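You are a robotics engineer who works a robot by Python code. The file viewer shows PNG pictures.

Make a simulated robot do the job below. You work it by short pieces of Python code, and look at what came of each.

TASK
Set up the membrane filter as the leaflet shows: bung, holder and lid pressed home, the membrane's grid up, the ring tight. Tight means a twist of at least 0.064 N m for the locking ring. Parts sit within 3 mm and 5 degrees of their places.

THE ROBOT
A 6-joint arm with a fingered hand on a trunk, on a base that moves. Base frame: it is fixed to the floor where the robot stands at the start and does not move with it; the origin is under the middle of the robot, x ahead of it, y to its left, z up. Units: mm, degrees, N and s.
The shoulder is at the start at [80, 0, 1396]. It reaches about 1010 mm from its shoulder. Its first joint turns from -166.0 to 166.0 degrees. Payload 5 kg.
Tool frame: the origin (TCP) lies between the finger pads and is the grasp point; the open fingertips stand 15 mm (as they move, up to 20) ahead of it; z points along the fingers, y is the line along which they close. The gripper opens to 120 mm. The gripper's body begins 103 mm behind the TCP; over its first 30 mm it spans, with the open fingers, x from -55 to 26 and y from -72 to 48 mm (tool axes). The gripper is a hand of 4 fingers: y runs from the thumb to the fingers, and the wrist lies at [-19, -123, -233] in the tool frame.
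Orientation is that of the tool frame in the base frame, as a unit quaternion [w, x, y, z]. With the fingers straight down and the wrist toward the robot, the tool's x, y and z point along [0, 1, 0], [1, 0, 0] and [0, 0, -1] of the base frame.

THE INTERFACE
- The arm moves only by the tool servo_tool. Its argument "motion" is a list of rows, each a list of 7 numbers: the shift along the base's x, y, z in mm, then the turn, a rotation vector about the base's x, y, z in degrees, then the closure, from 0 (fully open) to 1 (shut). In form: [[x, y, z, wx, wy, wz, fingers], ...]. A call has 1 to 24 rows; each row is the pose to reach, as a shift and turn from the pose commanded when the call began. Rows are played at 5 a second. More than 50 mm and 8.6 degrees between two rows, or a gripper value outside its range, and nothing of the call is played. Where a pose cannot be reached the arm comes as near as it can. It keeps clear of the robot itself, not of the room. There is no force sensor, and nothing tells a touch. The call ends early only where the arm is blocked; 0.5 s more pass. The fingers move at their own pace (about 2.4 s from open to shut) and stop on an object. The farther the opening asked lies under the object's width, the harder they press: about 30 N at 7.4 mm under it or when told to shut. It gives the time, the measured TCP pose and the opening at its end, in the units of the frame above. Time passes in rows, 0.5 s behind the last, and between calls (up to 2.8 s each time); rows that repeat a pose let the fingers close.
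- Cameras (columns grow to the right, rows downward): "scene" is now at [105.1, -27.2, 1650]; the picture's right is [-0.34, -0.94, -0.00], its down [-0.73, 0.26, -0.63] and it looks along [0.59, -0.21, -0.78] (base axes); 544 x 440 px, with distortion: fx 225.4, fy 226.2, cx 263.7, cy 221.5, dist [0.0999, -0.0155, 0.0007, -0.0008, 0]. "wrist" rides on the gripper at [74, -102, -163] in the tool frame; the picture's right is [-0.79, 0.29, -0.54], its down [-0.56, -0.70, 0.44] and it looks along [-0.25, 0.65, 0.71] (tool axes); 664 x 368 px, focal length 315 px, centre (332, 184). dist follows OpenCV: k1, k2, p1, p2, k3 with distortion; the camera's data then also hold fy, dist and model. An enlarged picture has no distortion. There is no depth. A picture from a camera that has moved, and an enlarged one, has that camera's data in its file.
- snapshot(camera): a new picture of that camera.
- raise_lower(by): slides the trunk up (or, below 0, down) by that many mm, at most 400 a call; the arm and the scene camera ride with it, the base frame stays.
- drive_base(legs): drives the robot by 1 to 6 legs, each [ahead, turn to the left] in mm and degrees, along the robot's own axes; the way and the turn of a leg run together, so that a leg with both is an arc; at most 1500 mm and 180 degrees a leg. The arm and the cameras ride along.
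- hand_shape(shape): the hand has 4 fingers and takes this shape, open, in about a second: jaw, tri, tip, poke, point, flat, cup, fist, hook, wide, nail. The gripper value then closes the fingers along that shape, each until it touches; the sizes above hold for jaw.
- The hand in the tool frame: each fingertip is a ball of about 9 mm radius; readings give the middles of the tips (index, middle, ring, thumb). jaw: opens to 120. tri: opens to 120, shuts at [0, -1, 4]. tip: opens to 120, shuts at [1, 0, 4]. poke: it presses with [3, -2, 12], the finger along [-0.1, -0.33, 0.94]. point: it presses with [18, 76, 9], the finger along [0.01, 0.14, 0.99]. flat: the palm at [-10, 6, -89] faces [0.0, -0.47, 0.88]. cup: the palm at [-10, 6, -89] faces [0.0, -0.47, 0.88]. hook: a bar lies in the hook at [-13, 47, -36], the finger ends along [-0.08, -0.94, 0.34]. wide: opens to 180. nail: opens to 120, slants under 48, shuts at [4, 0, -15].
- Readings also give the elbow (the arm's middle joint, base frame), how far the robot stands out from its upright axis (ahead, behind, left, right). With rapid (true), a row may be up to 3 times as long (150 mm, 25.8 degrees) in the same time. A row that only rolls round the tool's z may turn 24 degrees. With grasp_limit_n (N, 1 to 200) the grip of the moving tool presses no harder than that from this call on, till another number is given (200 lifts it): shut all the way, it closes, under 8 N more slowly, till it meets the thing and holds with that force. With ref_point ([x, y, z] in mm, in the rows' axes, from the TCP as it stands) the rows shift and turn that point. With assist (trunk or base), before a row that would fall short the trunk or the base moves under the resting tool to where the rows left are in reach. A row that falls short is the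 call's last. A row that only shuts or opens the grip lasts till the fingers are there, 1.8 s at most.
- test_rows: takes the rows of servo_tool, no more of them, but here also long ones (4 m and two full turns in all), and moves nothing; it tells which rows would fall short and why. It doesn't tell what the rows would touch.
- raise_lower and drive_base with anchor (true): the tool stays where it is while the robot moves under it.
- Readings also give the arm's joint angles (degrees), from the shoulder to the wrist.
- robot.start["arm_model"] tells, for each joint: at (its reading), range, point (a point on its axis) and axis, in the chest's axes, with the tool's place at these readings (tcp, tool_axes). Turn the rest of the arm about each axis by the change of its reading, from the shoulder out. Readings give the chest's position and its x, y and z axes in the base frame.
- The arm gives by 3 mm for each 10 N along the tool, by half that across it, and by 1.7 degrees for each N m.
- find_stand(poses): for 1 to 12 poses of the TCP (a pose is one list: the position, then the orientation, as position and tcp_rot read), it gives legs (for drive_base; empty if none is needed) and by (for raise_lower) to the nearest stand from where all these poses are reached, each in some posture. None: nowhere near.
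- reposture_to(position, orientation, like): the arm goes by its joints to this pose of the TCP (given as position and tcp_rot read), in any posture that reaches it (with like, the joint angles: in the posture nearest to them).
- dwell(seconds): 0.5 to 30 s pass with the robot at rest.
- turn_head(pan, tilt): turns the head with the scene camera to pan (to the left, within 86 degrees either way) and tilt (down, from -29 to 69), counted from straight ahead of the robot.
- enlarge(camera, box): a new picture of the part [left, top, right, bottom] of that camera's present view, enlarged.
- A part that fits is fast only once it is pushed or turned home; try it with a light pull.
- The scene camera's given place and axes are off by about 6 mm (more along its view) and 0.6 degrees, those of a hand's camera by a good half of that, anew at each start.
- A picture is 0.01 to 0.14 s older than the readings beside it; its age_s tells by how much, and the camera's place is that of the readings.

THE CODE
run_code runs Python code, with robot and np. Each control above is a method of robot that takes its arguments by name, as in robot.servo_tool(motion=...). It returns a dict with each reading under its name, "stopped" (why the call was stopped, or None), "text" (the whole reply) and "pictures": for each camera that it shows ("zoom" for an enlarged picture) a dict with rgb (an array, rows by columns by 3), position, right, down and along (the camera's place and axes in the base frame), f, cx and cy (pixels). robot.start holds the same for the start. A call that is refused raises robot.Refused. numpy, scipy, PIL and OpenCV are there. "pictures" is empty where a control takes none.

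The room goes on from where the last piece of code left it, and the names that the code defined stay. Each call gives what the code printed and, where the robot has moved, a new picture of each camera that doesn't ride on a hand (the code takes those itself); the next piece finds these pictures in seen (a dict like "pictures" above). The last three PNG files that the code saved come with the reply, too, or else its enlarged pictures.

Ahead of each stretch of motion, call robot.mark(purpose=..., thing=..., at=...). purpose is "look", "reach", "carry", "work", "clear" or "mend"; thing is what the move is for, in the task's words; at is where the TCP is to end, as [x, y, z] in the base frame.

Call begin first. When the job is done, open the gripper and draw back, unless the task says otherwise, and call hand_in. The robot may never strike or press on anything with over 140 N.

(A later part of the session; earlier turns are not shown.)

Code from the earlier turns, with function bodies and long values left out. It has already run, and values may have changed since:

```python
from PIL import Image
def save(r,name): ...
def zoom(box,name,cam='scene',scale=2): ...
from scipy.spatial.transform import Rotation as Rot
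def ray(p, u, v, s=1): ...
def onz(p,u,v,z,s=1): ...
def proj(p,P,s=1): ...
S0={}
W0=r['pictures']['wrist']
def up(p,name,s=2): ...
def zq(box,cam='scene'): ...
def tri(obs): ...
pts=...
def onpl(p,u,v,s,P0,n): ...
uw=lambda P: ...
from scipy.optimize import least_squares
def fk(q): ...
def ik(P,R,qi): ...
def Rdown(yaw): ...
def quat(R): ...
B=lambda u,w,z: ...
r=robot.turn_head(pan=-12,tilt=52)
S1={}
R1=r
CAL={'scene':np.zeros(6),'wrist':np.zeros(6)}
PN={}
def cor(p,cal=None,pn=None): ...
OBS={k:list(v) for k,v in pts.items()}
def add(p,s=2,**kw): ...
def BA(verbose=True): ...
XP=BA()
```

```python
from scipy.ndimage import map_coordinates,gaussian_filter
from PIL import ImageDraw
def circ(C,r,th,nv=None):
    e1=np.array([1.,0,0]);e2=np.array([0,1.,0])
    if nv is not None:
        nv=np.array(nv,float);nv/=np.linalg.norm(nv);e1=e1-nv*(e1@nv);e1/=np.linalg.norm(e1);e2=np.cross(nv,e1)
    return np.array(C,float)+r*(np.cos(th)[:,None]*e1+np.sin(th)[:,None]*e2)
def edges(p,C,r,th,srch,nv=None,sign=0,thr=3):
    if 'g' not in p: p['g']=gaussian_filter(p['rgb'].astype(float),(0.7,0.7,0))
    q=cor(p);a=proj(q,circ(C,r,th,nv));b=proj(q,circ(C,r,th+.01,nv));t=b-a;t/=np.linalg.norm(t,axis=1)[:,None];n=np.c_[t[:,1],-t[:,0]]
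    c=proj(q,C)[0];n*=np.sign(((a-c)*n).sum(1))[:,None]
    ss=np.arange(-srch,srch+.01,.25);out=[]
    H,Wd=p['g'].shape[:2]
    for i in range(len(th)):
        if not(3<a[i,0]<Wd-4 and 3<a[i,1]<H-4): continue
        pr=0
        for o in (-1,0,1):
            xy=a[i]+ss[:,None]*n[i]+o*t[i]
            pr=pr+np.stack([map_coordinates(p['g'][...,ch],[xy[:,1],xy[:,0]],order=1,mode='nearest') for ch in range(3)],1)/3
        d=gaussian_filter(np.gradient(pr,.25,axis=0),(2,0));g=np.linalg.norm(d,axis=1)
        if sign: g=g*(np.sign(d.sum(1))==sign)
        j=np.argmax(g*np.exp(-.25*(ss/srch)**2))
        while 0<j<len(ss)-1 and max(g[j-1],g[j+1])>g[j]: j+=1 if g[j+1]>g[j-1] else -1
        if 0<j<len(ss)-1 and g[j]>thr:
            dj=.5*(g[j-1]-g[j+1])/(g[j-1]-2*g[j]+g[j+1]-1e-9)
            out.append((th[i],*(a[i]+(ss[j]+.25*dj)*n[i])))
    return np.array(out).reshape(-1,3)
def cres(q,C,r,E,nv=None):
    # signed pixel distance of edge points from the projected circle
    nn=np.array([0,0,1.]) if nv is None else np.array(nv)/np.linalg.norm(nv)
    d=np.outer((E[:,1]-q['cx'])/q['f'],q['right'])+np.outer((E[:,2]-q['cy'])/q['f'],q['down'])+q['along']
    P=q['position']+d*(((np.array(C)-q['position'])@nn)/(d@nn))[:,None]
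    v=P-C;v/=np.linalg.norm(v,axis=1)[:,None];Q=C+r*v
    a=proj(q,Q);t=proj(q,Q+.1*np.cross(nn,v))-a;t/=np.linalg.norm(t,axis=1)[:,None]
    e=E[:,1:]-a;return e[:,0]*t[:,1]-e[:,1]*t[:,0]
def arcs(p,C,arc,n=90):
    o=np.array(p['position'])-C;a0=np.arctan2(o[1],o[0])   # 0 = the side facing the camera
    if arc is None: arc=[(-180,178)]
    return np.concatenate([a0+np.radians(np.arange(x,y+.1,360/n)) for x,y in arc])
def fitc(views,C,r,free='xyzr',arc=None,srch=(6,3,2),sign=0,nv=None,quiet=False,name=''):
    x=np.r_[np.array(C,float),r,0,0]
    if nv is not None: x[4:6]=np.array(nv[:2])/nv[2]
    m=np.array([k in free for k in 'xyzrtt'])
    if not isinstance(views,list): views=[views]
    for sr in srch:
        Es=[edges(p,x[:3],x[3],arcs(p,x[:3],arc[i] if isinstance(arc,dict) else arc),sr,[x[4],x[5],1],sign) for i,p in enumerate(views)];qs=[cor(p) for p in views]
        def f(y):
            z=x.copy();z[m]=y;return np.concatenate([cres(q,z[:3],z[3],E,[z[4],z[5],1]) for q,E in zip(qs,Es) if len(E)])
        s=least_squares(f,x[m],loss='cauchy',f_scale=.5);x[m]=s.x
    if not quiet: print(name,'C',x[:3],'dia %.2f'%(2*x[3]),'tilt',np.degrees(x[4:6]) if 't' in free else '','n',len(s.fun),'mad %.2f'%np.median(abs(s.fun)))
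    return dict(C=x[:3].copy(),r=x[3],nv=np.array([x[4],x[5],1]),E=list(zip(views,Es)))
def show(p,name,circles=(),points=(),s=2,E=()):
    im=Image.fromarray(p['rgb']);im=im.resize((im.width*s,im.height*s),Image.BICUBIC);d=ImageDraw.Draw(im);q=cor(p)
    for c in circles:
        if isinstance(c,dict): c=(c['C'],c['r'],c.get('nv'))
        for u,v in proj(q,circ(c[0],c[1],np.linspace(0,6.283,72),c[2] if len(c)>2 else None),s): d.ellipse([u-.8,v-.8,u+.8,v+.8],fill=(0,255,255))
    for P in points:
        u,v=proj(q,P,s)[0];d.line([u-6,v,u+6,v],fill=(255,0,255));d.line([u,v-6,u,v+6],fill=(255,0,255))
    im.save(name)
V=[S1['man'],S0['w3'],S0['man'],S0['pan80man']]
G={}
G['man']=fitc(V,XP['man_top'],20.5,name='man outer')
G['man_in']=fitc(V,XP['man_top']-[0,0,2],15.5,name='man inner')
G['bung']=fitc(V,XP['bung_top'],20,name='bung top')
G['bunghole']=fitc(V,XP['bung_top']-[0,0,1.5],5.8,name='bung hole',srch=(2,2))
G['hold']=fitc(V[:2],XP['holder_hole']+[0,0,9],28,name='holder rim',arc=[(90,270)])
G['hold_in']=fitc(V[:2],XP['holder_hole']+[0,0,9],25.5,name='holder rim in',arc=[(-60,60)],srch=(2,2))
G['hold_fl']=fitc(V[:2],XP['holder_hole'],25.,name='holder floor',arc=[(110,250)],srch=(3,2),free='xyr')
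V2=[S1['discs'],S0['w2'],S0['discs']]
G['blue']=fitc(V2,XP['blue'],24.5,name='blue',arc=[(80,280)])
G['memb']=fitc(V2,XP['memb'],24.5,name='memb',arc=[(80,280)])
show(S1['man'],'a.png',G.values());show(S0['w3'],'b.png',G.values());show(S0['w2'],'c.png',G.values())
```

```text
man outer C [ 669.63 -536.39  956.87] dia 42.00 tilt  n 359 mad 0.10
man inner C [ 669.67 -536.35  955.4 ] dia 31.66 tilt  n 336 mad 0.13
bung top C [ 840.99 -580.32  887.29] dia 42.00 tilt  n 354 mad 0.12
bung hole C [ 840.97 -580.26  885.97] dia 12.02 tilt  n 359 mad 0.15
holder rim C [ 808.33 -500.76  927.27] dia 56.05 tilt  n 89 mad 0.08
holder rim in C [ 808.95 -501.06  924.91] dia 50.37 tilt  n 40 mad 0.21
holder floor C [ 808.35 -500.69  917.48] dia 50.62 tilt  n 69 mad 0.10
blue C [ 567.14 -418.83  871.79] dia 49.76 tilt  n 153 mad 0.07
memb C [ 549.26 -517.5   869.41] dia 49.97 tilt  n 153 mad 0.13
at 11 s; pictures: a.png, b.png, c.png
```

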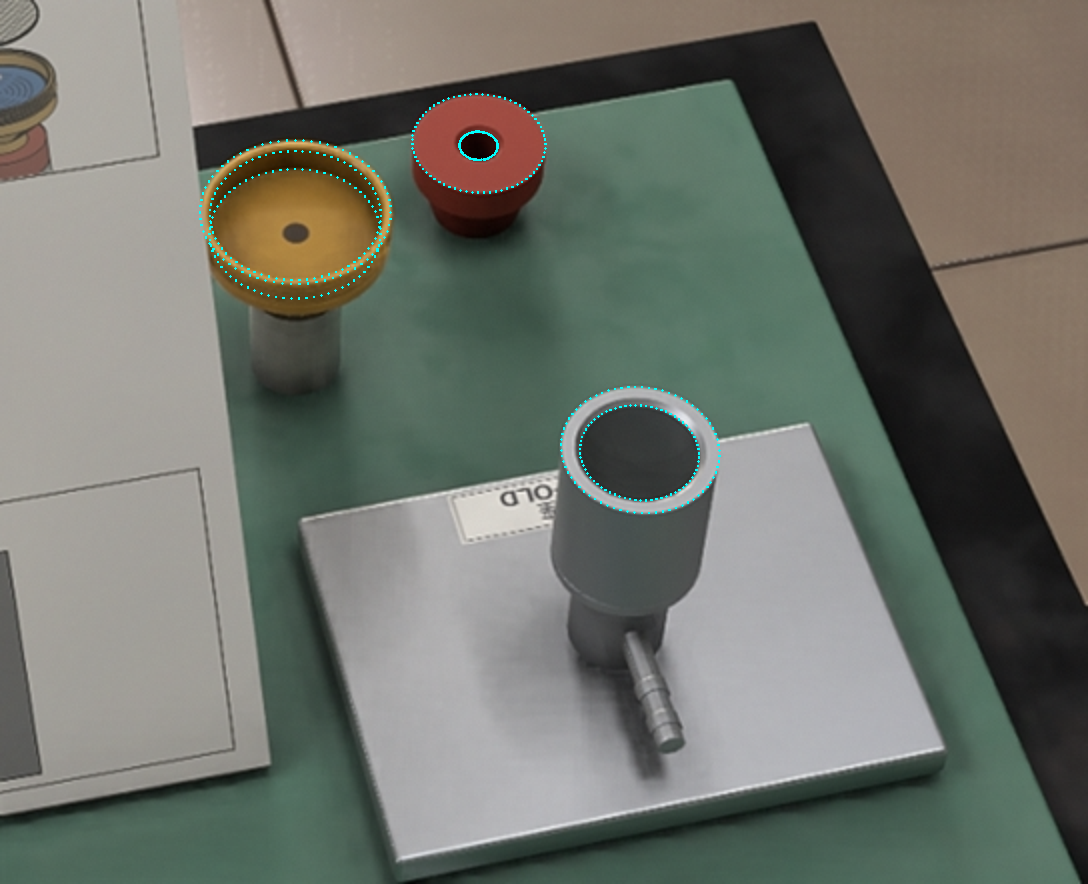

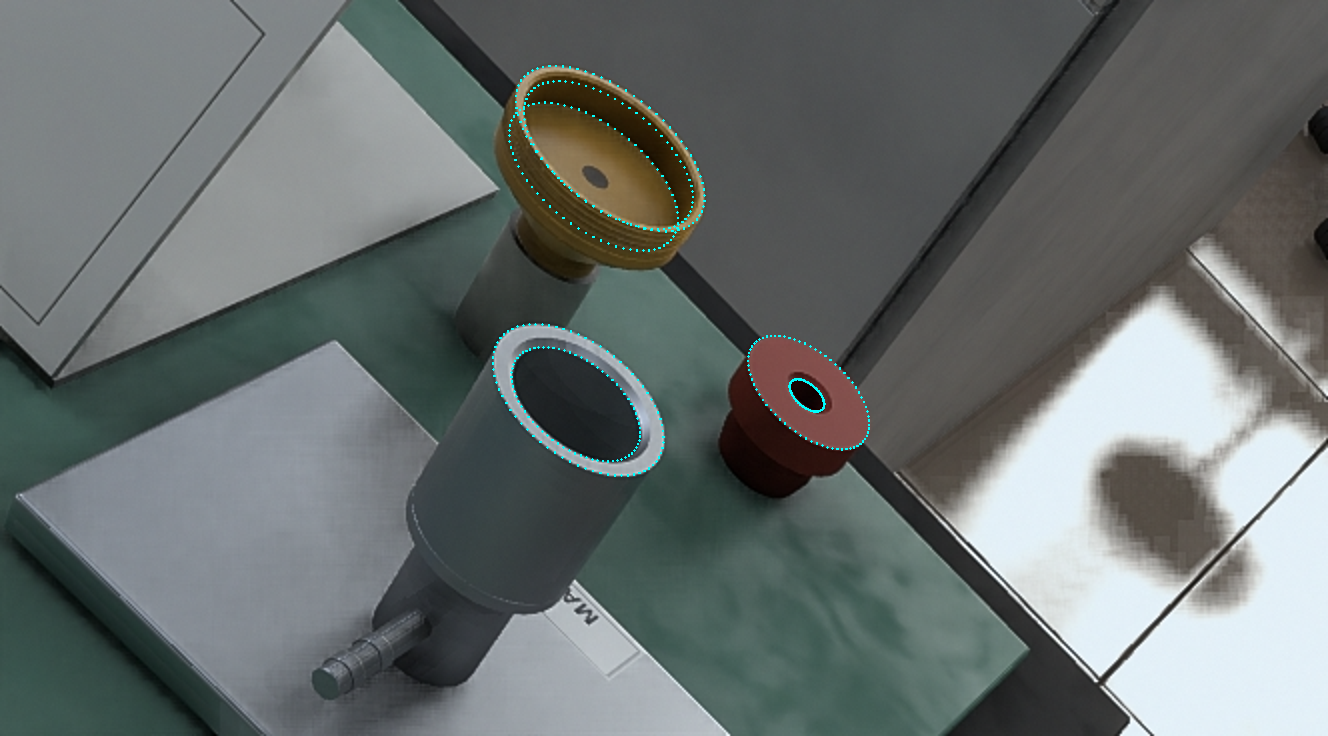

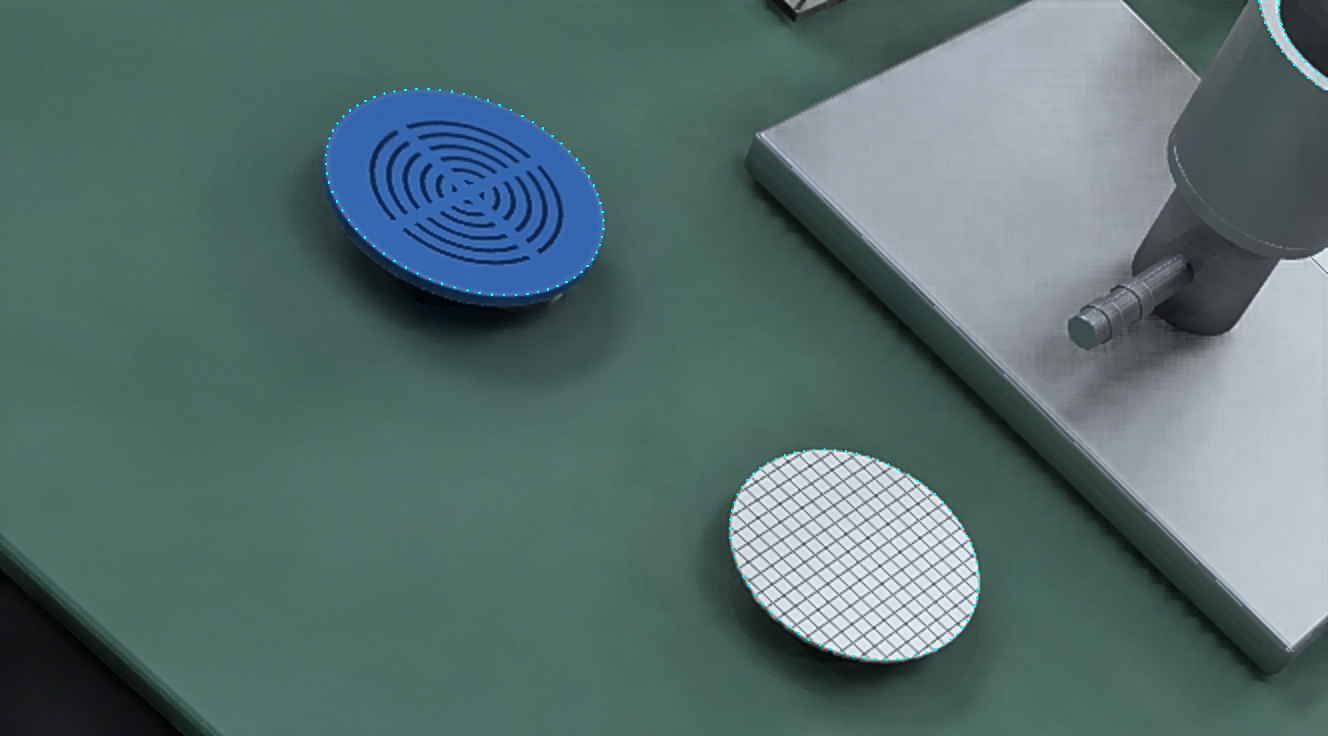

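```python
def Rq(q): return Rot.from_quat([q[1],q[2],q[3],q[0]]).as_matrix()
ST=dict(P=np.array([309.45,-881.8,1114.9]),R=Rdown(-12.8),c=0.0,r=R1,n=0)
LOG=[]
def rep(r):
    ST['r']=r;R=Rq(r['tcp_rot']);LOG.append((ST['P'].copy(),ST['R'].copy(),r))
    print('t',r['t'],'stop',r['stopped'],'| pos',np.array(r['position']),'err',np.array(r['position'])-ST['P'],'roterr',np.degrees(Rot.from_matrix(R@ST['R'].T).as_rotvec()),'w',r['width'])
    print('   tips',r['fingertips'],'q',r['joint angles'],'chest z',r['chest position'][2])
def mkrows(wps,v=40,w=7,ease=True):
    # wps: list of (P,yaw or R,c); smooth (corner-rounded) path through them
    Ps=[ST['P']];Rs=[ST['R']];cs=[ST['c']]
    for P,y,c in wps:
        Ps.append(Ps[-1] if P is None else np.array(P,float));Rs.append(Rs[-1] if y is None else (Rdown(y) if np.isscalar(y) else y));cs.append(cs[-1] if c is None else c)
    L=[max(np.linalg.norm(Ps[i+1]-Ps[i])/v,np.degrees(Rot.from_matrix(Rs[i+1]@Rs[i].T).magnitude())/w,1e-3) for i in range(len(wps))]
    S=np.r_[0,np.cumsum(L)];n=int(np.ceil(S[-1]+(1 if ease and S[-1]>2 else 0)));n=max(n,1)
    st=np.ones(n)
    if ease and n>3: st[0]=st[-1]=.5
    ss=np.cumsum(st)/st.sum()*S[-1];rows=[]
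    for s in ss:
        i=min(np.searchsorted(S,s,side='right')-1,len(L)-1);f=min((s-S[i])/L[i],1)
        P=Ps[i]+f*(Ps[i+1]-Ps[i]);R=Rot.from_rotvec(f*Rot.from_matrix(Rs[i+1]@Rs[i].T).as_rotvec()).as_matrix()@Rs[i]
        rows.append((P,R,cs[i]+f*(cs[i+1]-cs[i])))
    return rows
def rel(rows): return [[*map(float,P-ST['P']),*map(float,np.degrees(Rot.from_matrix(R@ST['R'].T).as_rotvec())),float(np.clip(c,0,1))] for P,R,c in rows]
def play(rows,test=True,**kw):
    for i in range(0,len(rows),24):
        part=rows[i:i+24]
        r=robot.servo_tool(motion=rel(part),**kw)
        ST['P'],ST['R'],ST['c']=part[-1][0].copy(),part[-1][1].copy(),part[-1][2];rep(r)
        if r['stopped']: print(r['text']);raise RuntimeError('stopped')
    return r
def test(rows): print(len(rows),robot.test_rows(motion=rel(rows[:24]))['text'])
def go(*wps,v=40,w=7,**kw): return play(mkrows(wps,v,w),**kw)
cw=lambda width:1-width/120
def tag(p,cam):
    p['cam']=cam;p['pid']=f"{cam[0]}{ST['r']['t']}";p['rd']=ST['r'];p['cmd']=(ST['P'].copy(),ST['R'].copy());return p
def snap(cam='wrist'): return tag(robot.snapshot(camera=cam)['pictures'][cam],cam)
def zat(P,half,cam='wrist',full=None):
    full=full or snap(cam);q=cor(full);u,v=proj(q,P)[0];d=(np.array(P)-q['position'])@q['along'];h=half*q['f']/d
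    H,Wd=full['rgb'].shape[:2];hh=h;hw=h*Wd/H
    u=np.clip(u,min(hw,Wd/2),max(Wd-hw,Wd/2));v=np.clip(v,min(hh,H/2),max(H-hh,H/2))
    box=[max(0,int(u-hw)),max(0,int(v-hh)),min(Wd,int(u+hw)),min(H,int(v+hh))]
    return tag(robot.enlarge(camera=cam,box=box)['pictures']['zoom'],cam)
rows=mkrows([(B(720,-470,1040),3,cw(75))]);test(rows)
robot.mark(purpose='reach',thing='bung',at=[841,-580,885])
r=robot.hand_shape(shape='tri');rep(r)
play(rows)
W1=snap();up(W1,'a.png')
```

```text
12 every row is in reach
fingertips at the last pose, as now bent (base frame): [[673.0, -598.0, 1036.0], [675.0, -620.0, 1035.0], [677.0, -642.0, 1040.0], [537.0, -613.0, 1038.0]]
t 12.3 stop None | pos [ 309.6 -882.1 1115.9] err [ 0.15 -0.3   1.  ] roterr [ 0.07 -0.09  0.05] w 118.4
   tips [[10.3, 68.5, 4.2], [-10.8, 68.8, 5.2], [-32.7, -7.1, -61.1], [-0.4, -69.6, 2.3]] q [79.6, 56.0, 0.0, 66.1, 38.9, -109.4, -62.1] chest z 1395.7
t 15.2 stop None | pos [ 606.6 -609.7 1039.2] err [ 0.21 -0.11 -0.8 ] roterr [-0.09  0.24 -0.  ] w 72.5
   tips [[11.3, 45.8, 4.8], [-11.2, 45.7, 4.6], [-33.0, -8.3, -66.6], [0.2, -46.0, 2.6]] q [44.8, 30.2, 0.0, 104.0, 33.8, -110.4, -41.8] chest z 1395.7
at 15 s; pictures: scene, a.png
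```

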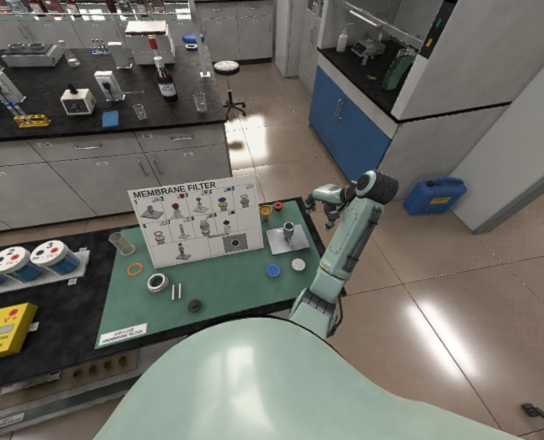

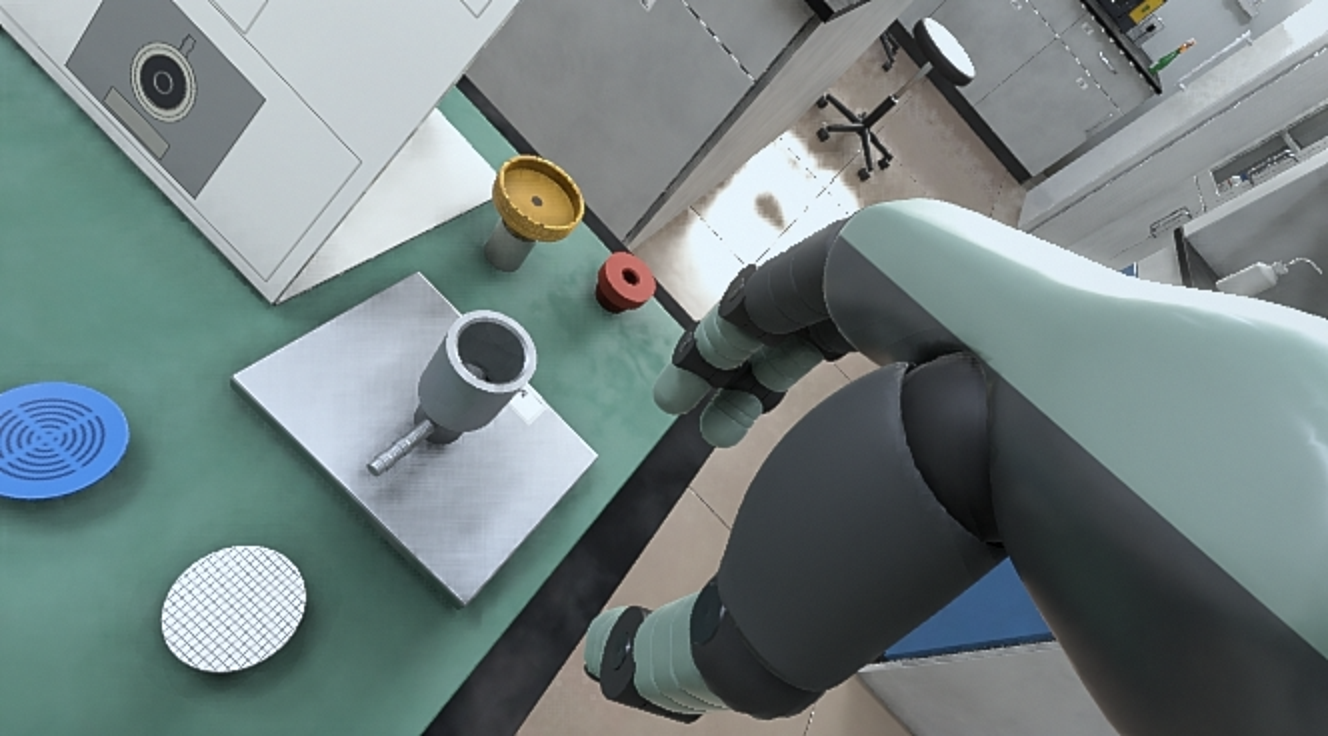

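```python
Z1={k:zat(G[k]['C'],h,full=W1) for k,h in dict(man=45,bung=45,hold=50,blue=40,memb=40).items()}
for k in ('man','bung','blue','memb','hold'):
    g=fitc(Z1[k],G[k]['C'],G[k]['r'],free='xy',srch=(16,8,3,2),arc=None if k in('man','bung') else [(90,270)],name=k);print('   d',g['C']-G[k]['C'])
def tipsW(r): 
    return np.array(r['position'])+np.array(r['fingertips'])@Rq(r['tcp_rot']).T
tp=tipsW(ST['r'])
def showtips(p,name,s=2,rad=9,extra=()):
    q=cor(p);cs=list(extra)
    for P in tipsW(p['rd'])[[0,1,3]]:
        cs.append((P,rad,P-q['position']))
    show(p,name,cs,tipsW(p['rd'])[[0,1,3]],s=s)
Zt=zat(tp[[0,1,3]].mean(0)+[-10,0,0],65,full=W1);showtips(Zt,'a.png')
SF=snap('scene');Zs=zat(np.array(ST['P'])+[0,0,30],95,'scene',SF);showtips(Zs,'b.png')
show(Z1['hold'],'c.png',[G['hold']])
```

```text
man C [ 671.92 -538.53  956.87] dia 42.00 tilt  n 89 mad 0.16
   d [ 2.3  -2.14  0.  ]
bung C [ 843.68 -582.49  887.29] dia 42.00 tilt  n 87 mad 0.12
   d [ 2.69 -2.18  0.  ]
blue C [ 568.96 -420.52  871.79] dia 49.76 tilt  n 27 mad 0.08
   d [ 1.82 -1.69  0.  ]
memb C [ 550.95 -519.4   869.41] dia 49.97 tilt  n 46 mad 0.14
   d [ 1.68 -1.89  0.  ]
hold C [ 807.6  -502.17  927.27] dia 56.05 tilt  n 33 mad 0.38
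   d [-0.73 -1.41  0.  ]
at 15 s; pictures: a.png, b.png, c.png
```

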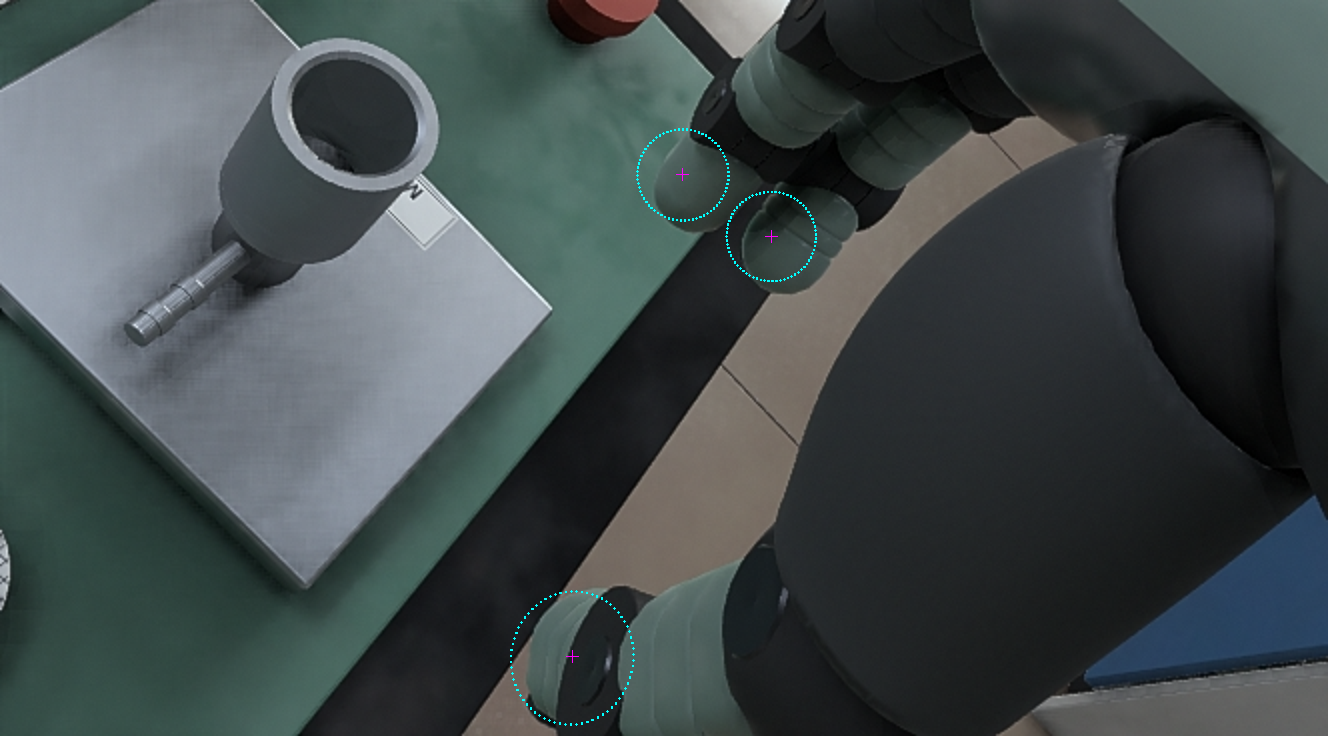

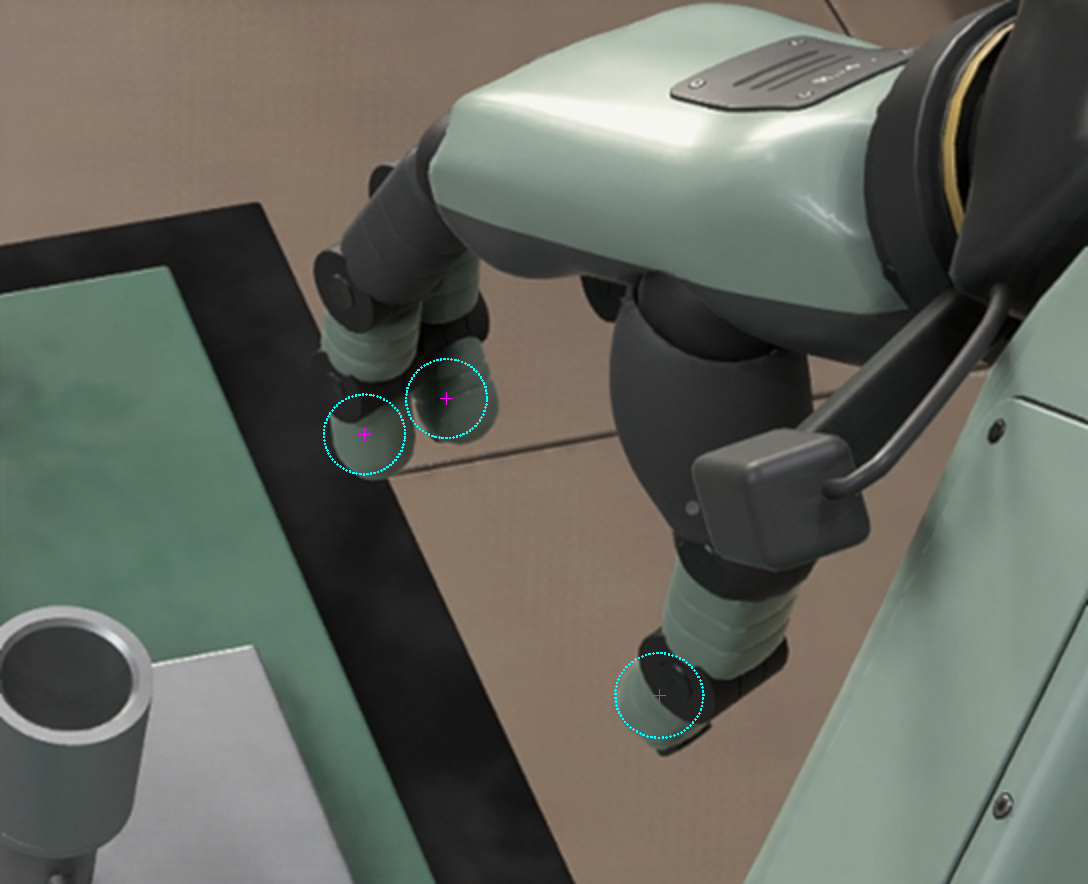

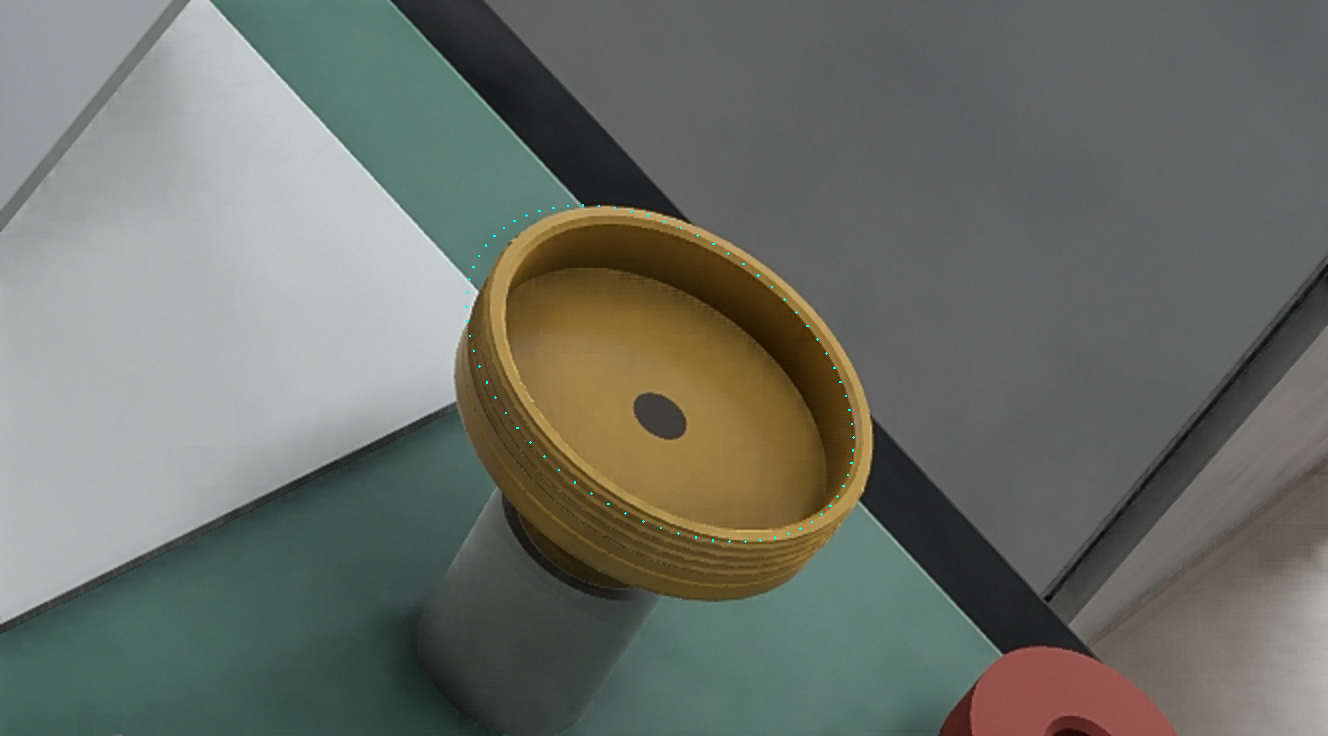

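```python
W0['rd']=robot.start;S1['w']['rd']=R1
def camintool(p):
    Rt=Rq(p['rd']['tcp_rot']);Rc=np.array([p['right'],p['down'],p['along']]).T
    return Rt.T@(np.array(p['position'])-p['rd']['position']),Rt.T@Rc
np.set_printoptions(precision=3)
for p in (W0,S1['w'],W1): print(*camintool(p))
np.set_printoptions(precision=2)
Zt1=zat(tp[:2].mean(0),22,full=W1);showtips(Zt1,'a.png')
Zt2=zat(tp[3],22,full=W1);showtips(Zt2,'b.png')
Zs1=zat(tp[[0,1,3]].mean(0),55,'scene',SF);showtips(Zs1,'c.png')
```

```text
[  73.267 -102.533 -164.359] [[-0.79  -0.56  -0.251]
 [ 0.288 -0.699  0.654]
 [-0.542  0.444  0.714]]
[  74.865 -103.218 -161.712] [[-0.789 -0.56  -0.253]
 [ 0.289 -0.702  0.652]
 [-0.542  0.441  0.715]]
[  72.084 -101.958 -164.159] [[-0.79  -0.56  -0.251]
 [ 0.289 -0.7    0.653]
 [-0.542  0.443  0.714]]
at 15 s; pictures: a.png, b.png, c.png
```

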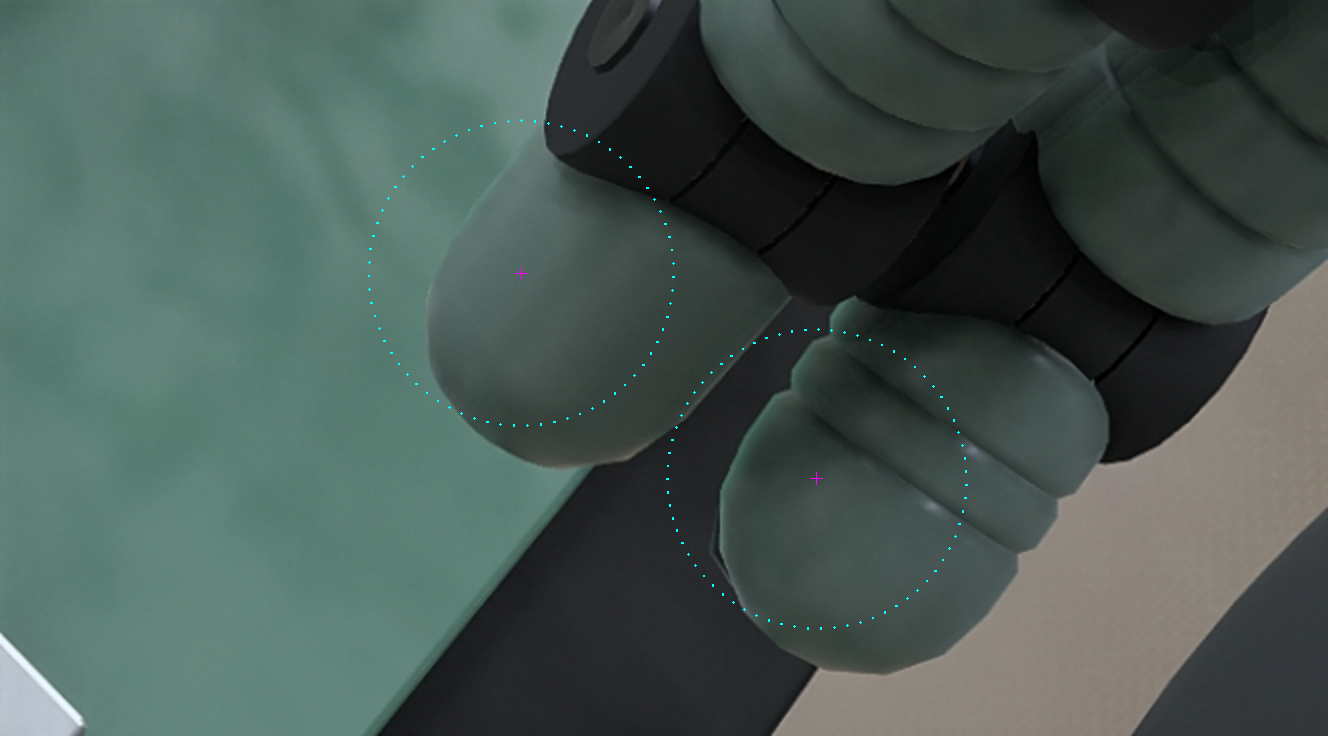

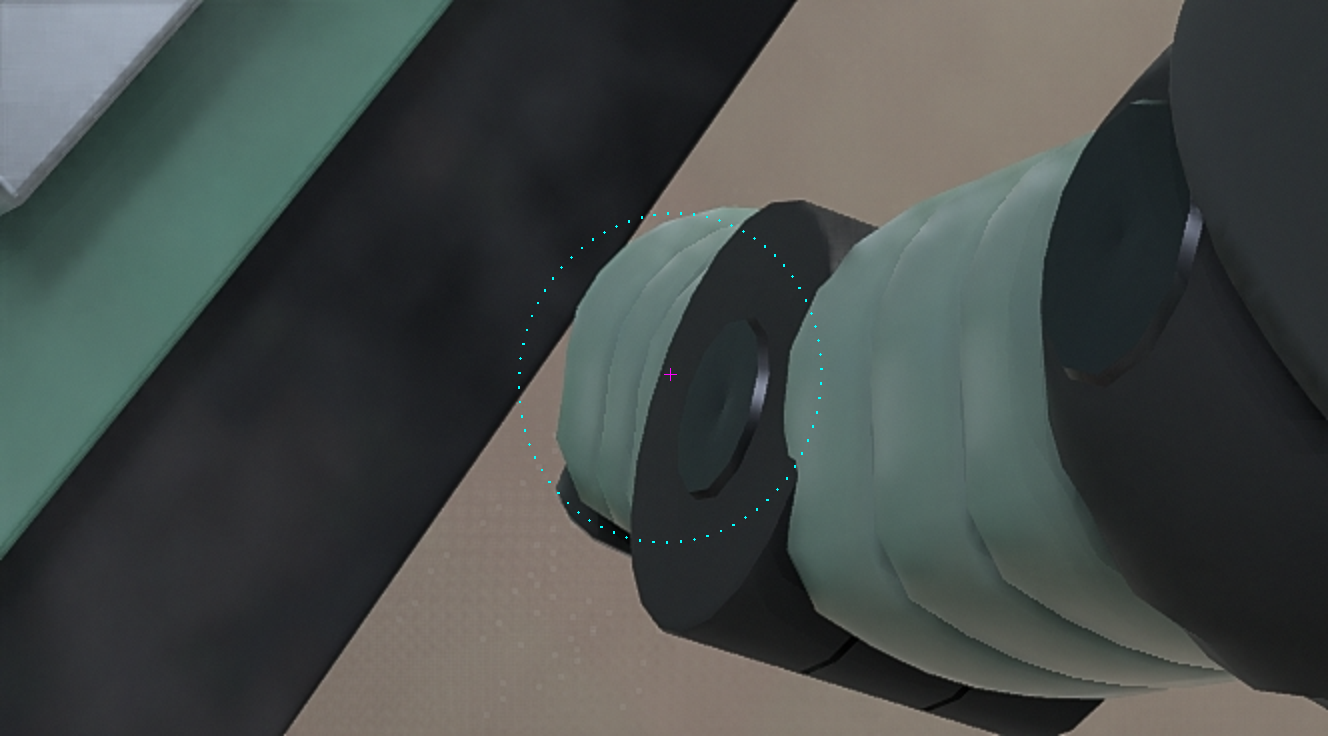

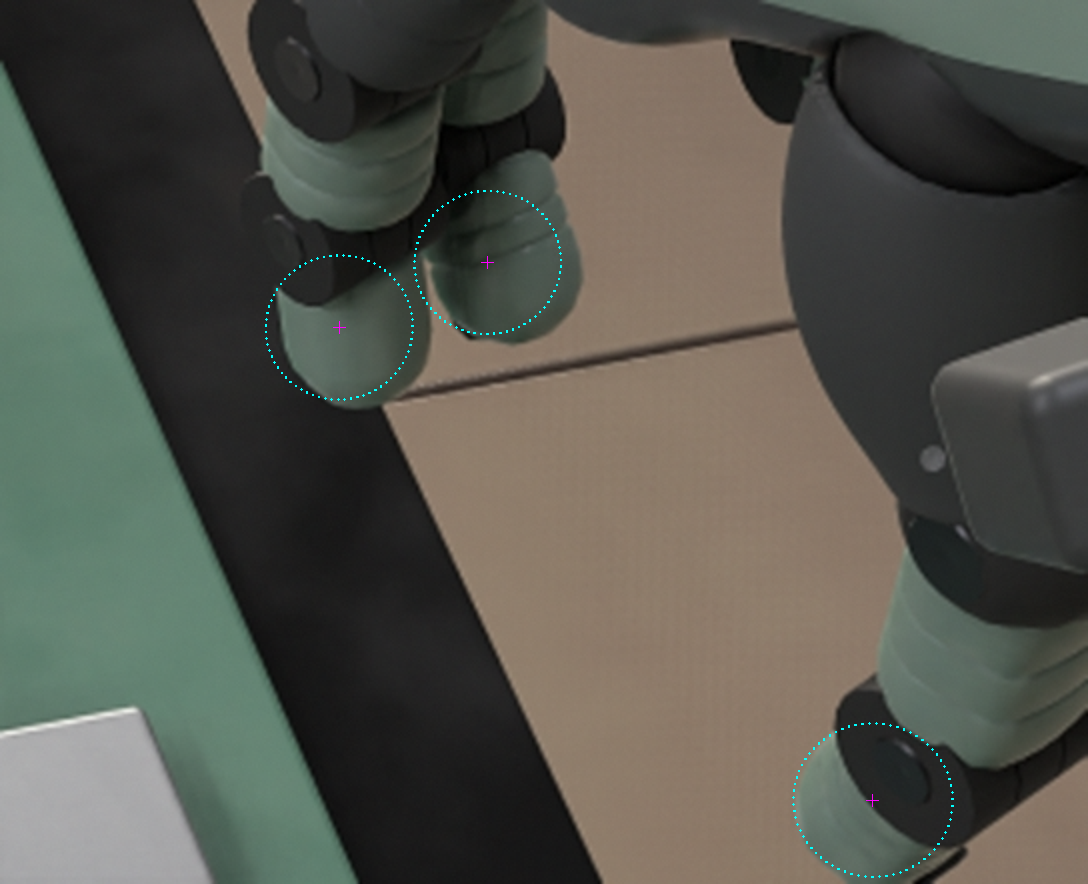

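```python
RCT=Rot.from_matrix([camintool(p)[1] for p in (W0,S1['w'],W1)]).mean().as_matrix();PCT=np.array([74.,-102,-163])
def toolpose(p,pn=None):
    q=cor(p,{'wrist':np.zeros(6)},pn);R=np.array([q['right'],q['down'],q['along']]).T@RCT.T
    return q['position']-R@PCT,R
SF['pid']='s1b';Zs['pid']=Zs1['pid']='s1b'
TIPS=[(Zt1,W1,0,570,322,6),(Zt1,W1,1,868,525,6),(Zs1,W1,0,357,336,3),(Zs1,W1,1,506,270,3)]
OB={}  # name -> list of (view,u,v,scale,sigma)
for k,v in OBS.items():
    if k not in('bung_top','man_top','blue','memb'): OB[k]=[(*o,2.0) for o in v]
ARC=dict(man=None,bung=None,hold=[(90,270)],blue=[(80,280)],memb=[(80,280)])
def addc(k,p,C0=None,srch=(8,3,2),arc='d'):
    g=fitc(p,G[k]['C'] if C0 is None else C0,G[k]['r'],free='xy',srch=srch,arc=ARC.get(k) if arc=='d' else arc,name=k)
    u,v=proj(cor(p),g['C'])[0];OB.setdefault(k,[]).append((p,u,v,1,0.4+0.0002*p['f']));return g
for p in V: addc('man',p);addc('bung',p)
for p in V[:2]: addc('hold',p)
for p in V2+[S0['pan80man']]: addc('blue',p);addc('memb',p)
for k in ('man','bung','hold','blue','memb'): addc(k,Z1[k],G[k]['C']+[2.3,-2,0])
def BA(sp=.7,sr=.08,verbose=1):
    names=list(OB);pids=sorted({o[0]['pid'] for v in OB.values() for o in v}|{t[0]['pid'] for t in TIPS}|{t[1]['pid'] for t in TIPS})
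    X0=np.array([tri([(cor(o[0]),*o[1:4]) for o in OB[k]])[0] for k in names])
    def unpack(x): return {'scene':x[:6],'wrist':x[6:12]},{k:x[12+6*i:18+6*i] for i,k in enumerate(pids)},x[12+6*len(pids):].reshape(-1,3)
    def f(x):
        cal,pn,X=unpack(x);res=[x[:3]/5,x[3:6]/.5,x[6:9]/3,x[9:12]/.3]
        for n in pn.values(): res+=[n[:3]/sp,n[3:]/sr]
        cache={}
        def cc(p):
            if id(p) not in cache: cache[id(p)]=cor(p,cal,pn)
            return cache[id(p)]
        for k,P in zip(names,X):
            for p,u,v,s,sg in OB[k]: res.append((proj(cc(p),P,s)[0]-(u,v))/sg)
        for p,w,i,u,v,sg in TIPS:
            P,R=toolpose(w,pn);res.append((proj(cc(p),P+R@np.array(w['rd']['fingertips'][i]),2)[0]-(u,v))/sg)
        return np.concatenate(res)
    s=least_squares(f,np.r_[CAL['scene'],CAL['wrist'],np.concatenate([PN.get(k,np.zeros(6)) for k in pids]),X0.ravel()],loss='soft_l1',f_scale=2)
    cal,pn,X=unpack(s.x);CAL.update(cal);PN.update(pn)
    sd=np.sqrt(np.diag(np.linalg.inv(s.jac.T@s.jac)))
    print('cost',2*s.cost,cal,'\n sd',sd[:12]);print('tip res',s.fun[-2*len(TIPS):])
    if verbose:
        for k,n in pn.items(): print('  ',k,n)
    for k,P,e in zip(names,X,sd[12+6*len(pids):].reshape(-1,3)):
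        if k in G: G[k]['C']=P.copy()
        if k in G or verbose>1 or k in('matBR','plFL'): print(k,P,e,[round(float(np.linalg.norm(proj(cor(o[0]),P,o[3])[0]-o[1:3])),1) for o in OB[k]])
    return dict(zip(names,X))
XP=BA()
```

```text
man C [ 669.62 -536.33  956.87] dia 42.00 tilt  n 89 mad 0.06
bung C [ 841.03 -580.3   887.29] dia 42.00 tilt  n 88 mad 0.08
man C [ 669.67 -536.43  956.87] dia 42.00 tilt  n 90 mad 0.08
bung C [ 840.87 -580.26  887.29] dia 42.00 tilt  n 90 mad 0.06
man C [ 669.52 -536.35  956.87] dia 42.00 tilt  n 90 mad 0.07
bung C [ 840.94 -580.31  887.29] dia 42.00 tilt  n 89 mad 0.08
man C [ 669.75 -536.49  956.87] dia 42.00 tilt  n 90 mad 0.06
bung C [ 841.2  -580.55  887.29] dia 42.00 tilt  n 86 mad 0.08
hold C [ 808.37 -500.83  927.27] dia 56.05 tilt  n 44 mad 0.05
hold C [ 808.26 -500.7   927.27] dia 56.05 tilt  n 46 mad 0.09
blue C [ 567.12 -418.83  871.79] dia 49.76 tilt  n 51 mad 0.07
memb C [ 549.14 -517.48  869.41] dia 49.97 tilt  n 51 mad 0.06
blue C [ 567.09 -418.83  871.79] dia 49.76 tilt  n 51 mad 0.04
memb C [ 549.33 -517.53  869.41] dia 49.97 tilt  n 51 mad 0.07
blue C [ 567.2  -418.85  871.79] dia 49.76 tilt  n 51 mad 0.06
memb C [ 549.29 -517.47  869.41] dia 49.97 tilt  n 51 mad 0.09
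blue C [ 567.37 -418.9   871.79] dia 49.76 tilt  n 51 mad 0.03
memb C [ 549.45 -517.75  869.41] dia 49.97 tilt  n 51 mad 0.07
man C [ 671.92 -538.53  956.87] dia 42.00 tilt  n 89 mad 0.16
bung C [ 843.68 -582.49  887.29] dia 42.00 tilt  n 87 mad 0.12
hold C [ 811.05 -502.69  927.27] dia 56.05 tilt  n 46 mad 0.06
blue C [ 568.96 -420.52  871.79] dia 49.76 tilt  n 29 mad 0.10
memb C [ 550.94 -519.4   869.41] dia 49.97 tilt  n 51 mad 0.16
cost 21.427569330270288 {'scene': array([-0.93, -1.42, -6.69,  0.25, -0.14,  0.31]), 'wrist': array([-2.94, -2.89,  0.81, -0.06, -0.06,  0.09])} 
 sd [1.64 2.34 1.95 0.15 0.12 0.12 0.71 0.73 2.07 0.16 0.16 0.13]
tip res [ 0.29 -0.22 -0.44 -0.03  0.17 -0.19 -0.1   0.17]
   p80 [ 0.03  0.22 -0.1   0.04 -0.   -0.01]
   s0 [ 0.09 -0.06 -0.01 -0.02 -0.02  0.02]
   s1 [ 0.08  0.04  0.16  0.01 -0.03 -0.01]
   s1b [-0.03 -0.09  0.03 -0.01  0.   -0.01]
   w0 [ 0.21 -0.46 -0.1  -0.02  0.02 -0.02]
   w1 [ 0.15 -0.2   0.19 -0.02 -0.04 -0.04]
   w15.2 [-0.57  0.57 -0.16  0.02  0.04  0.04]
matBR [ 857.43 -682.86  857.37] [3.37 1.89 3.29] [0.6, 0.5, 1.0, 2.2]
plFL [ 632.37 -446.07  869.66] [1.98 1.11 2.63] [0.1, 0.9, 0.8, 0.4]
man [ 672.12 -535.55  957.86] [1.97 1.02 2.25] [0.0, 0.3, 0.1, 0.1, 0.2]
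bung [ 844.34 -579.66  887.92] [2.96 1.47 2.93] [0.1, 0.1, 0.0, 0.1, 0.1]
hold [ 811.25 -499.84  928.22] [2.68 1.19 2.69] [0.1, 0.1, 0.0]
blue [ 569.38 -417.77  872.81] [1.69 1.01 2.37] [0.1, 0.2, 0.2, 0.1, 0.1]
memb [ 551.35 -516.5   870.61] [1.66 1.05 2.31] [0.1, 0.2, 0.2, 0.2, 0.0]
at 15 s; pictures: none, as the robot has not moved
```

```python
Cb=G['bung']['C'].copy()
rows=mkrows([(B(900,-410,995),3,cw(70)),([Cb[0]-1,Cb[1],925],3,cw(70))]);test(rows)
play(rows)
W2=snap();up(W2,'a.png')
P,R=toolpose(W2,{});print('cam-derived',P-ST['P'],np.degrees(Rot.from_matrix(R@ST['R'].T).as_rotvec()))
P,R=toolpose(W1,{});print('cam-derived prev',P-W1['cmd'][0],np.degrees(Rot.from_matrix(R@W1['cmd'][1].T).as_rotvec()))
Z2={k:zat(G[k]['C'],h,full=W2) for k,h in dict(bung=35,hold=40).items()}
showtips(Z2['bung'],'b.png',extra=[G['bung']])
SF=snap('scene');Zs=zat(np.array(ST['P'])+[-40,0,30],130,'scene',SF);showtips(Zs,'c.png')
```

```text
9 every row is in reach
fingertips at the last pose, as now bent (base frame): [[888.0, -566.0, 920.0], [888.0, -589.0, 920.0], [837.0, -613.0, 991.0], [797.0, -582.0, 922.0]]
t 17.5 stop None | pos [ 843.3 -578.7  925.8] err [-0.04  0.96  0.8 ] roterr [0.16 0.17 0.24] w 70.3
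   tips [[10.8, 43.9, 4.8], [-12.7, 43.9, 5.0], [-33.0, -8.3, -66.6], [0.4, -45.7, 4.1]] q [25.3, 43.3, 0.0, 58.7, 24.2, -74.1, -42.0] chest z 1395.7
cam-derived [-0.8  -0.13 -0.4 ] [0.11 0.26 0.03]
cam-derived prev [ 0.46 -1.87  0.36] [-0.06  0.22  0.03]
at 17 s; pictures: scene, a.png, b.png, c.png
```

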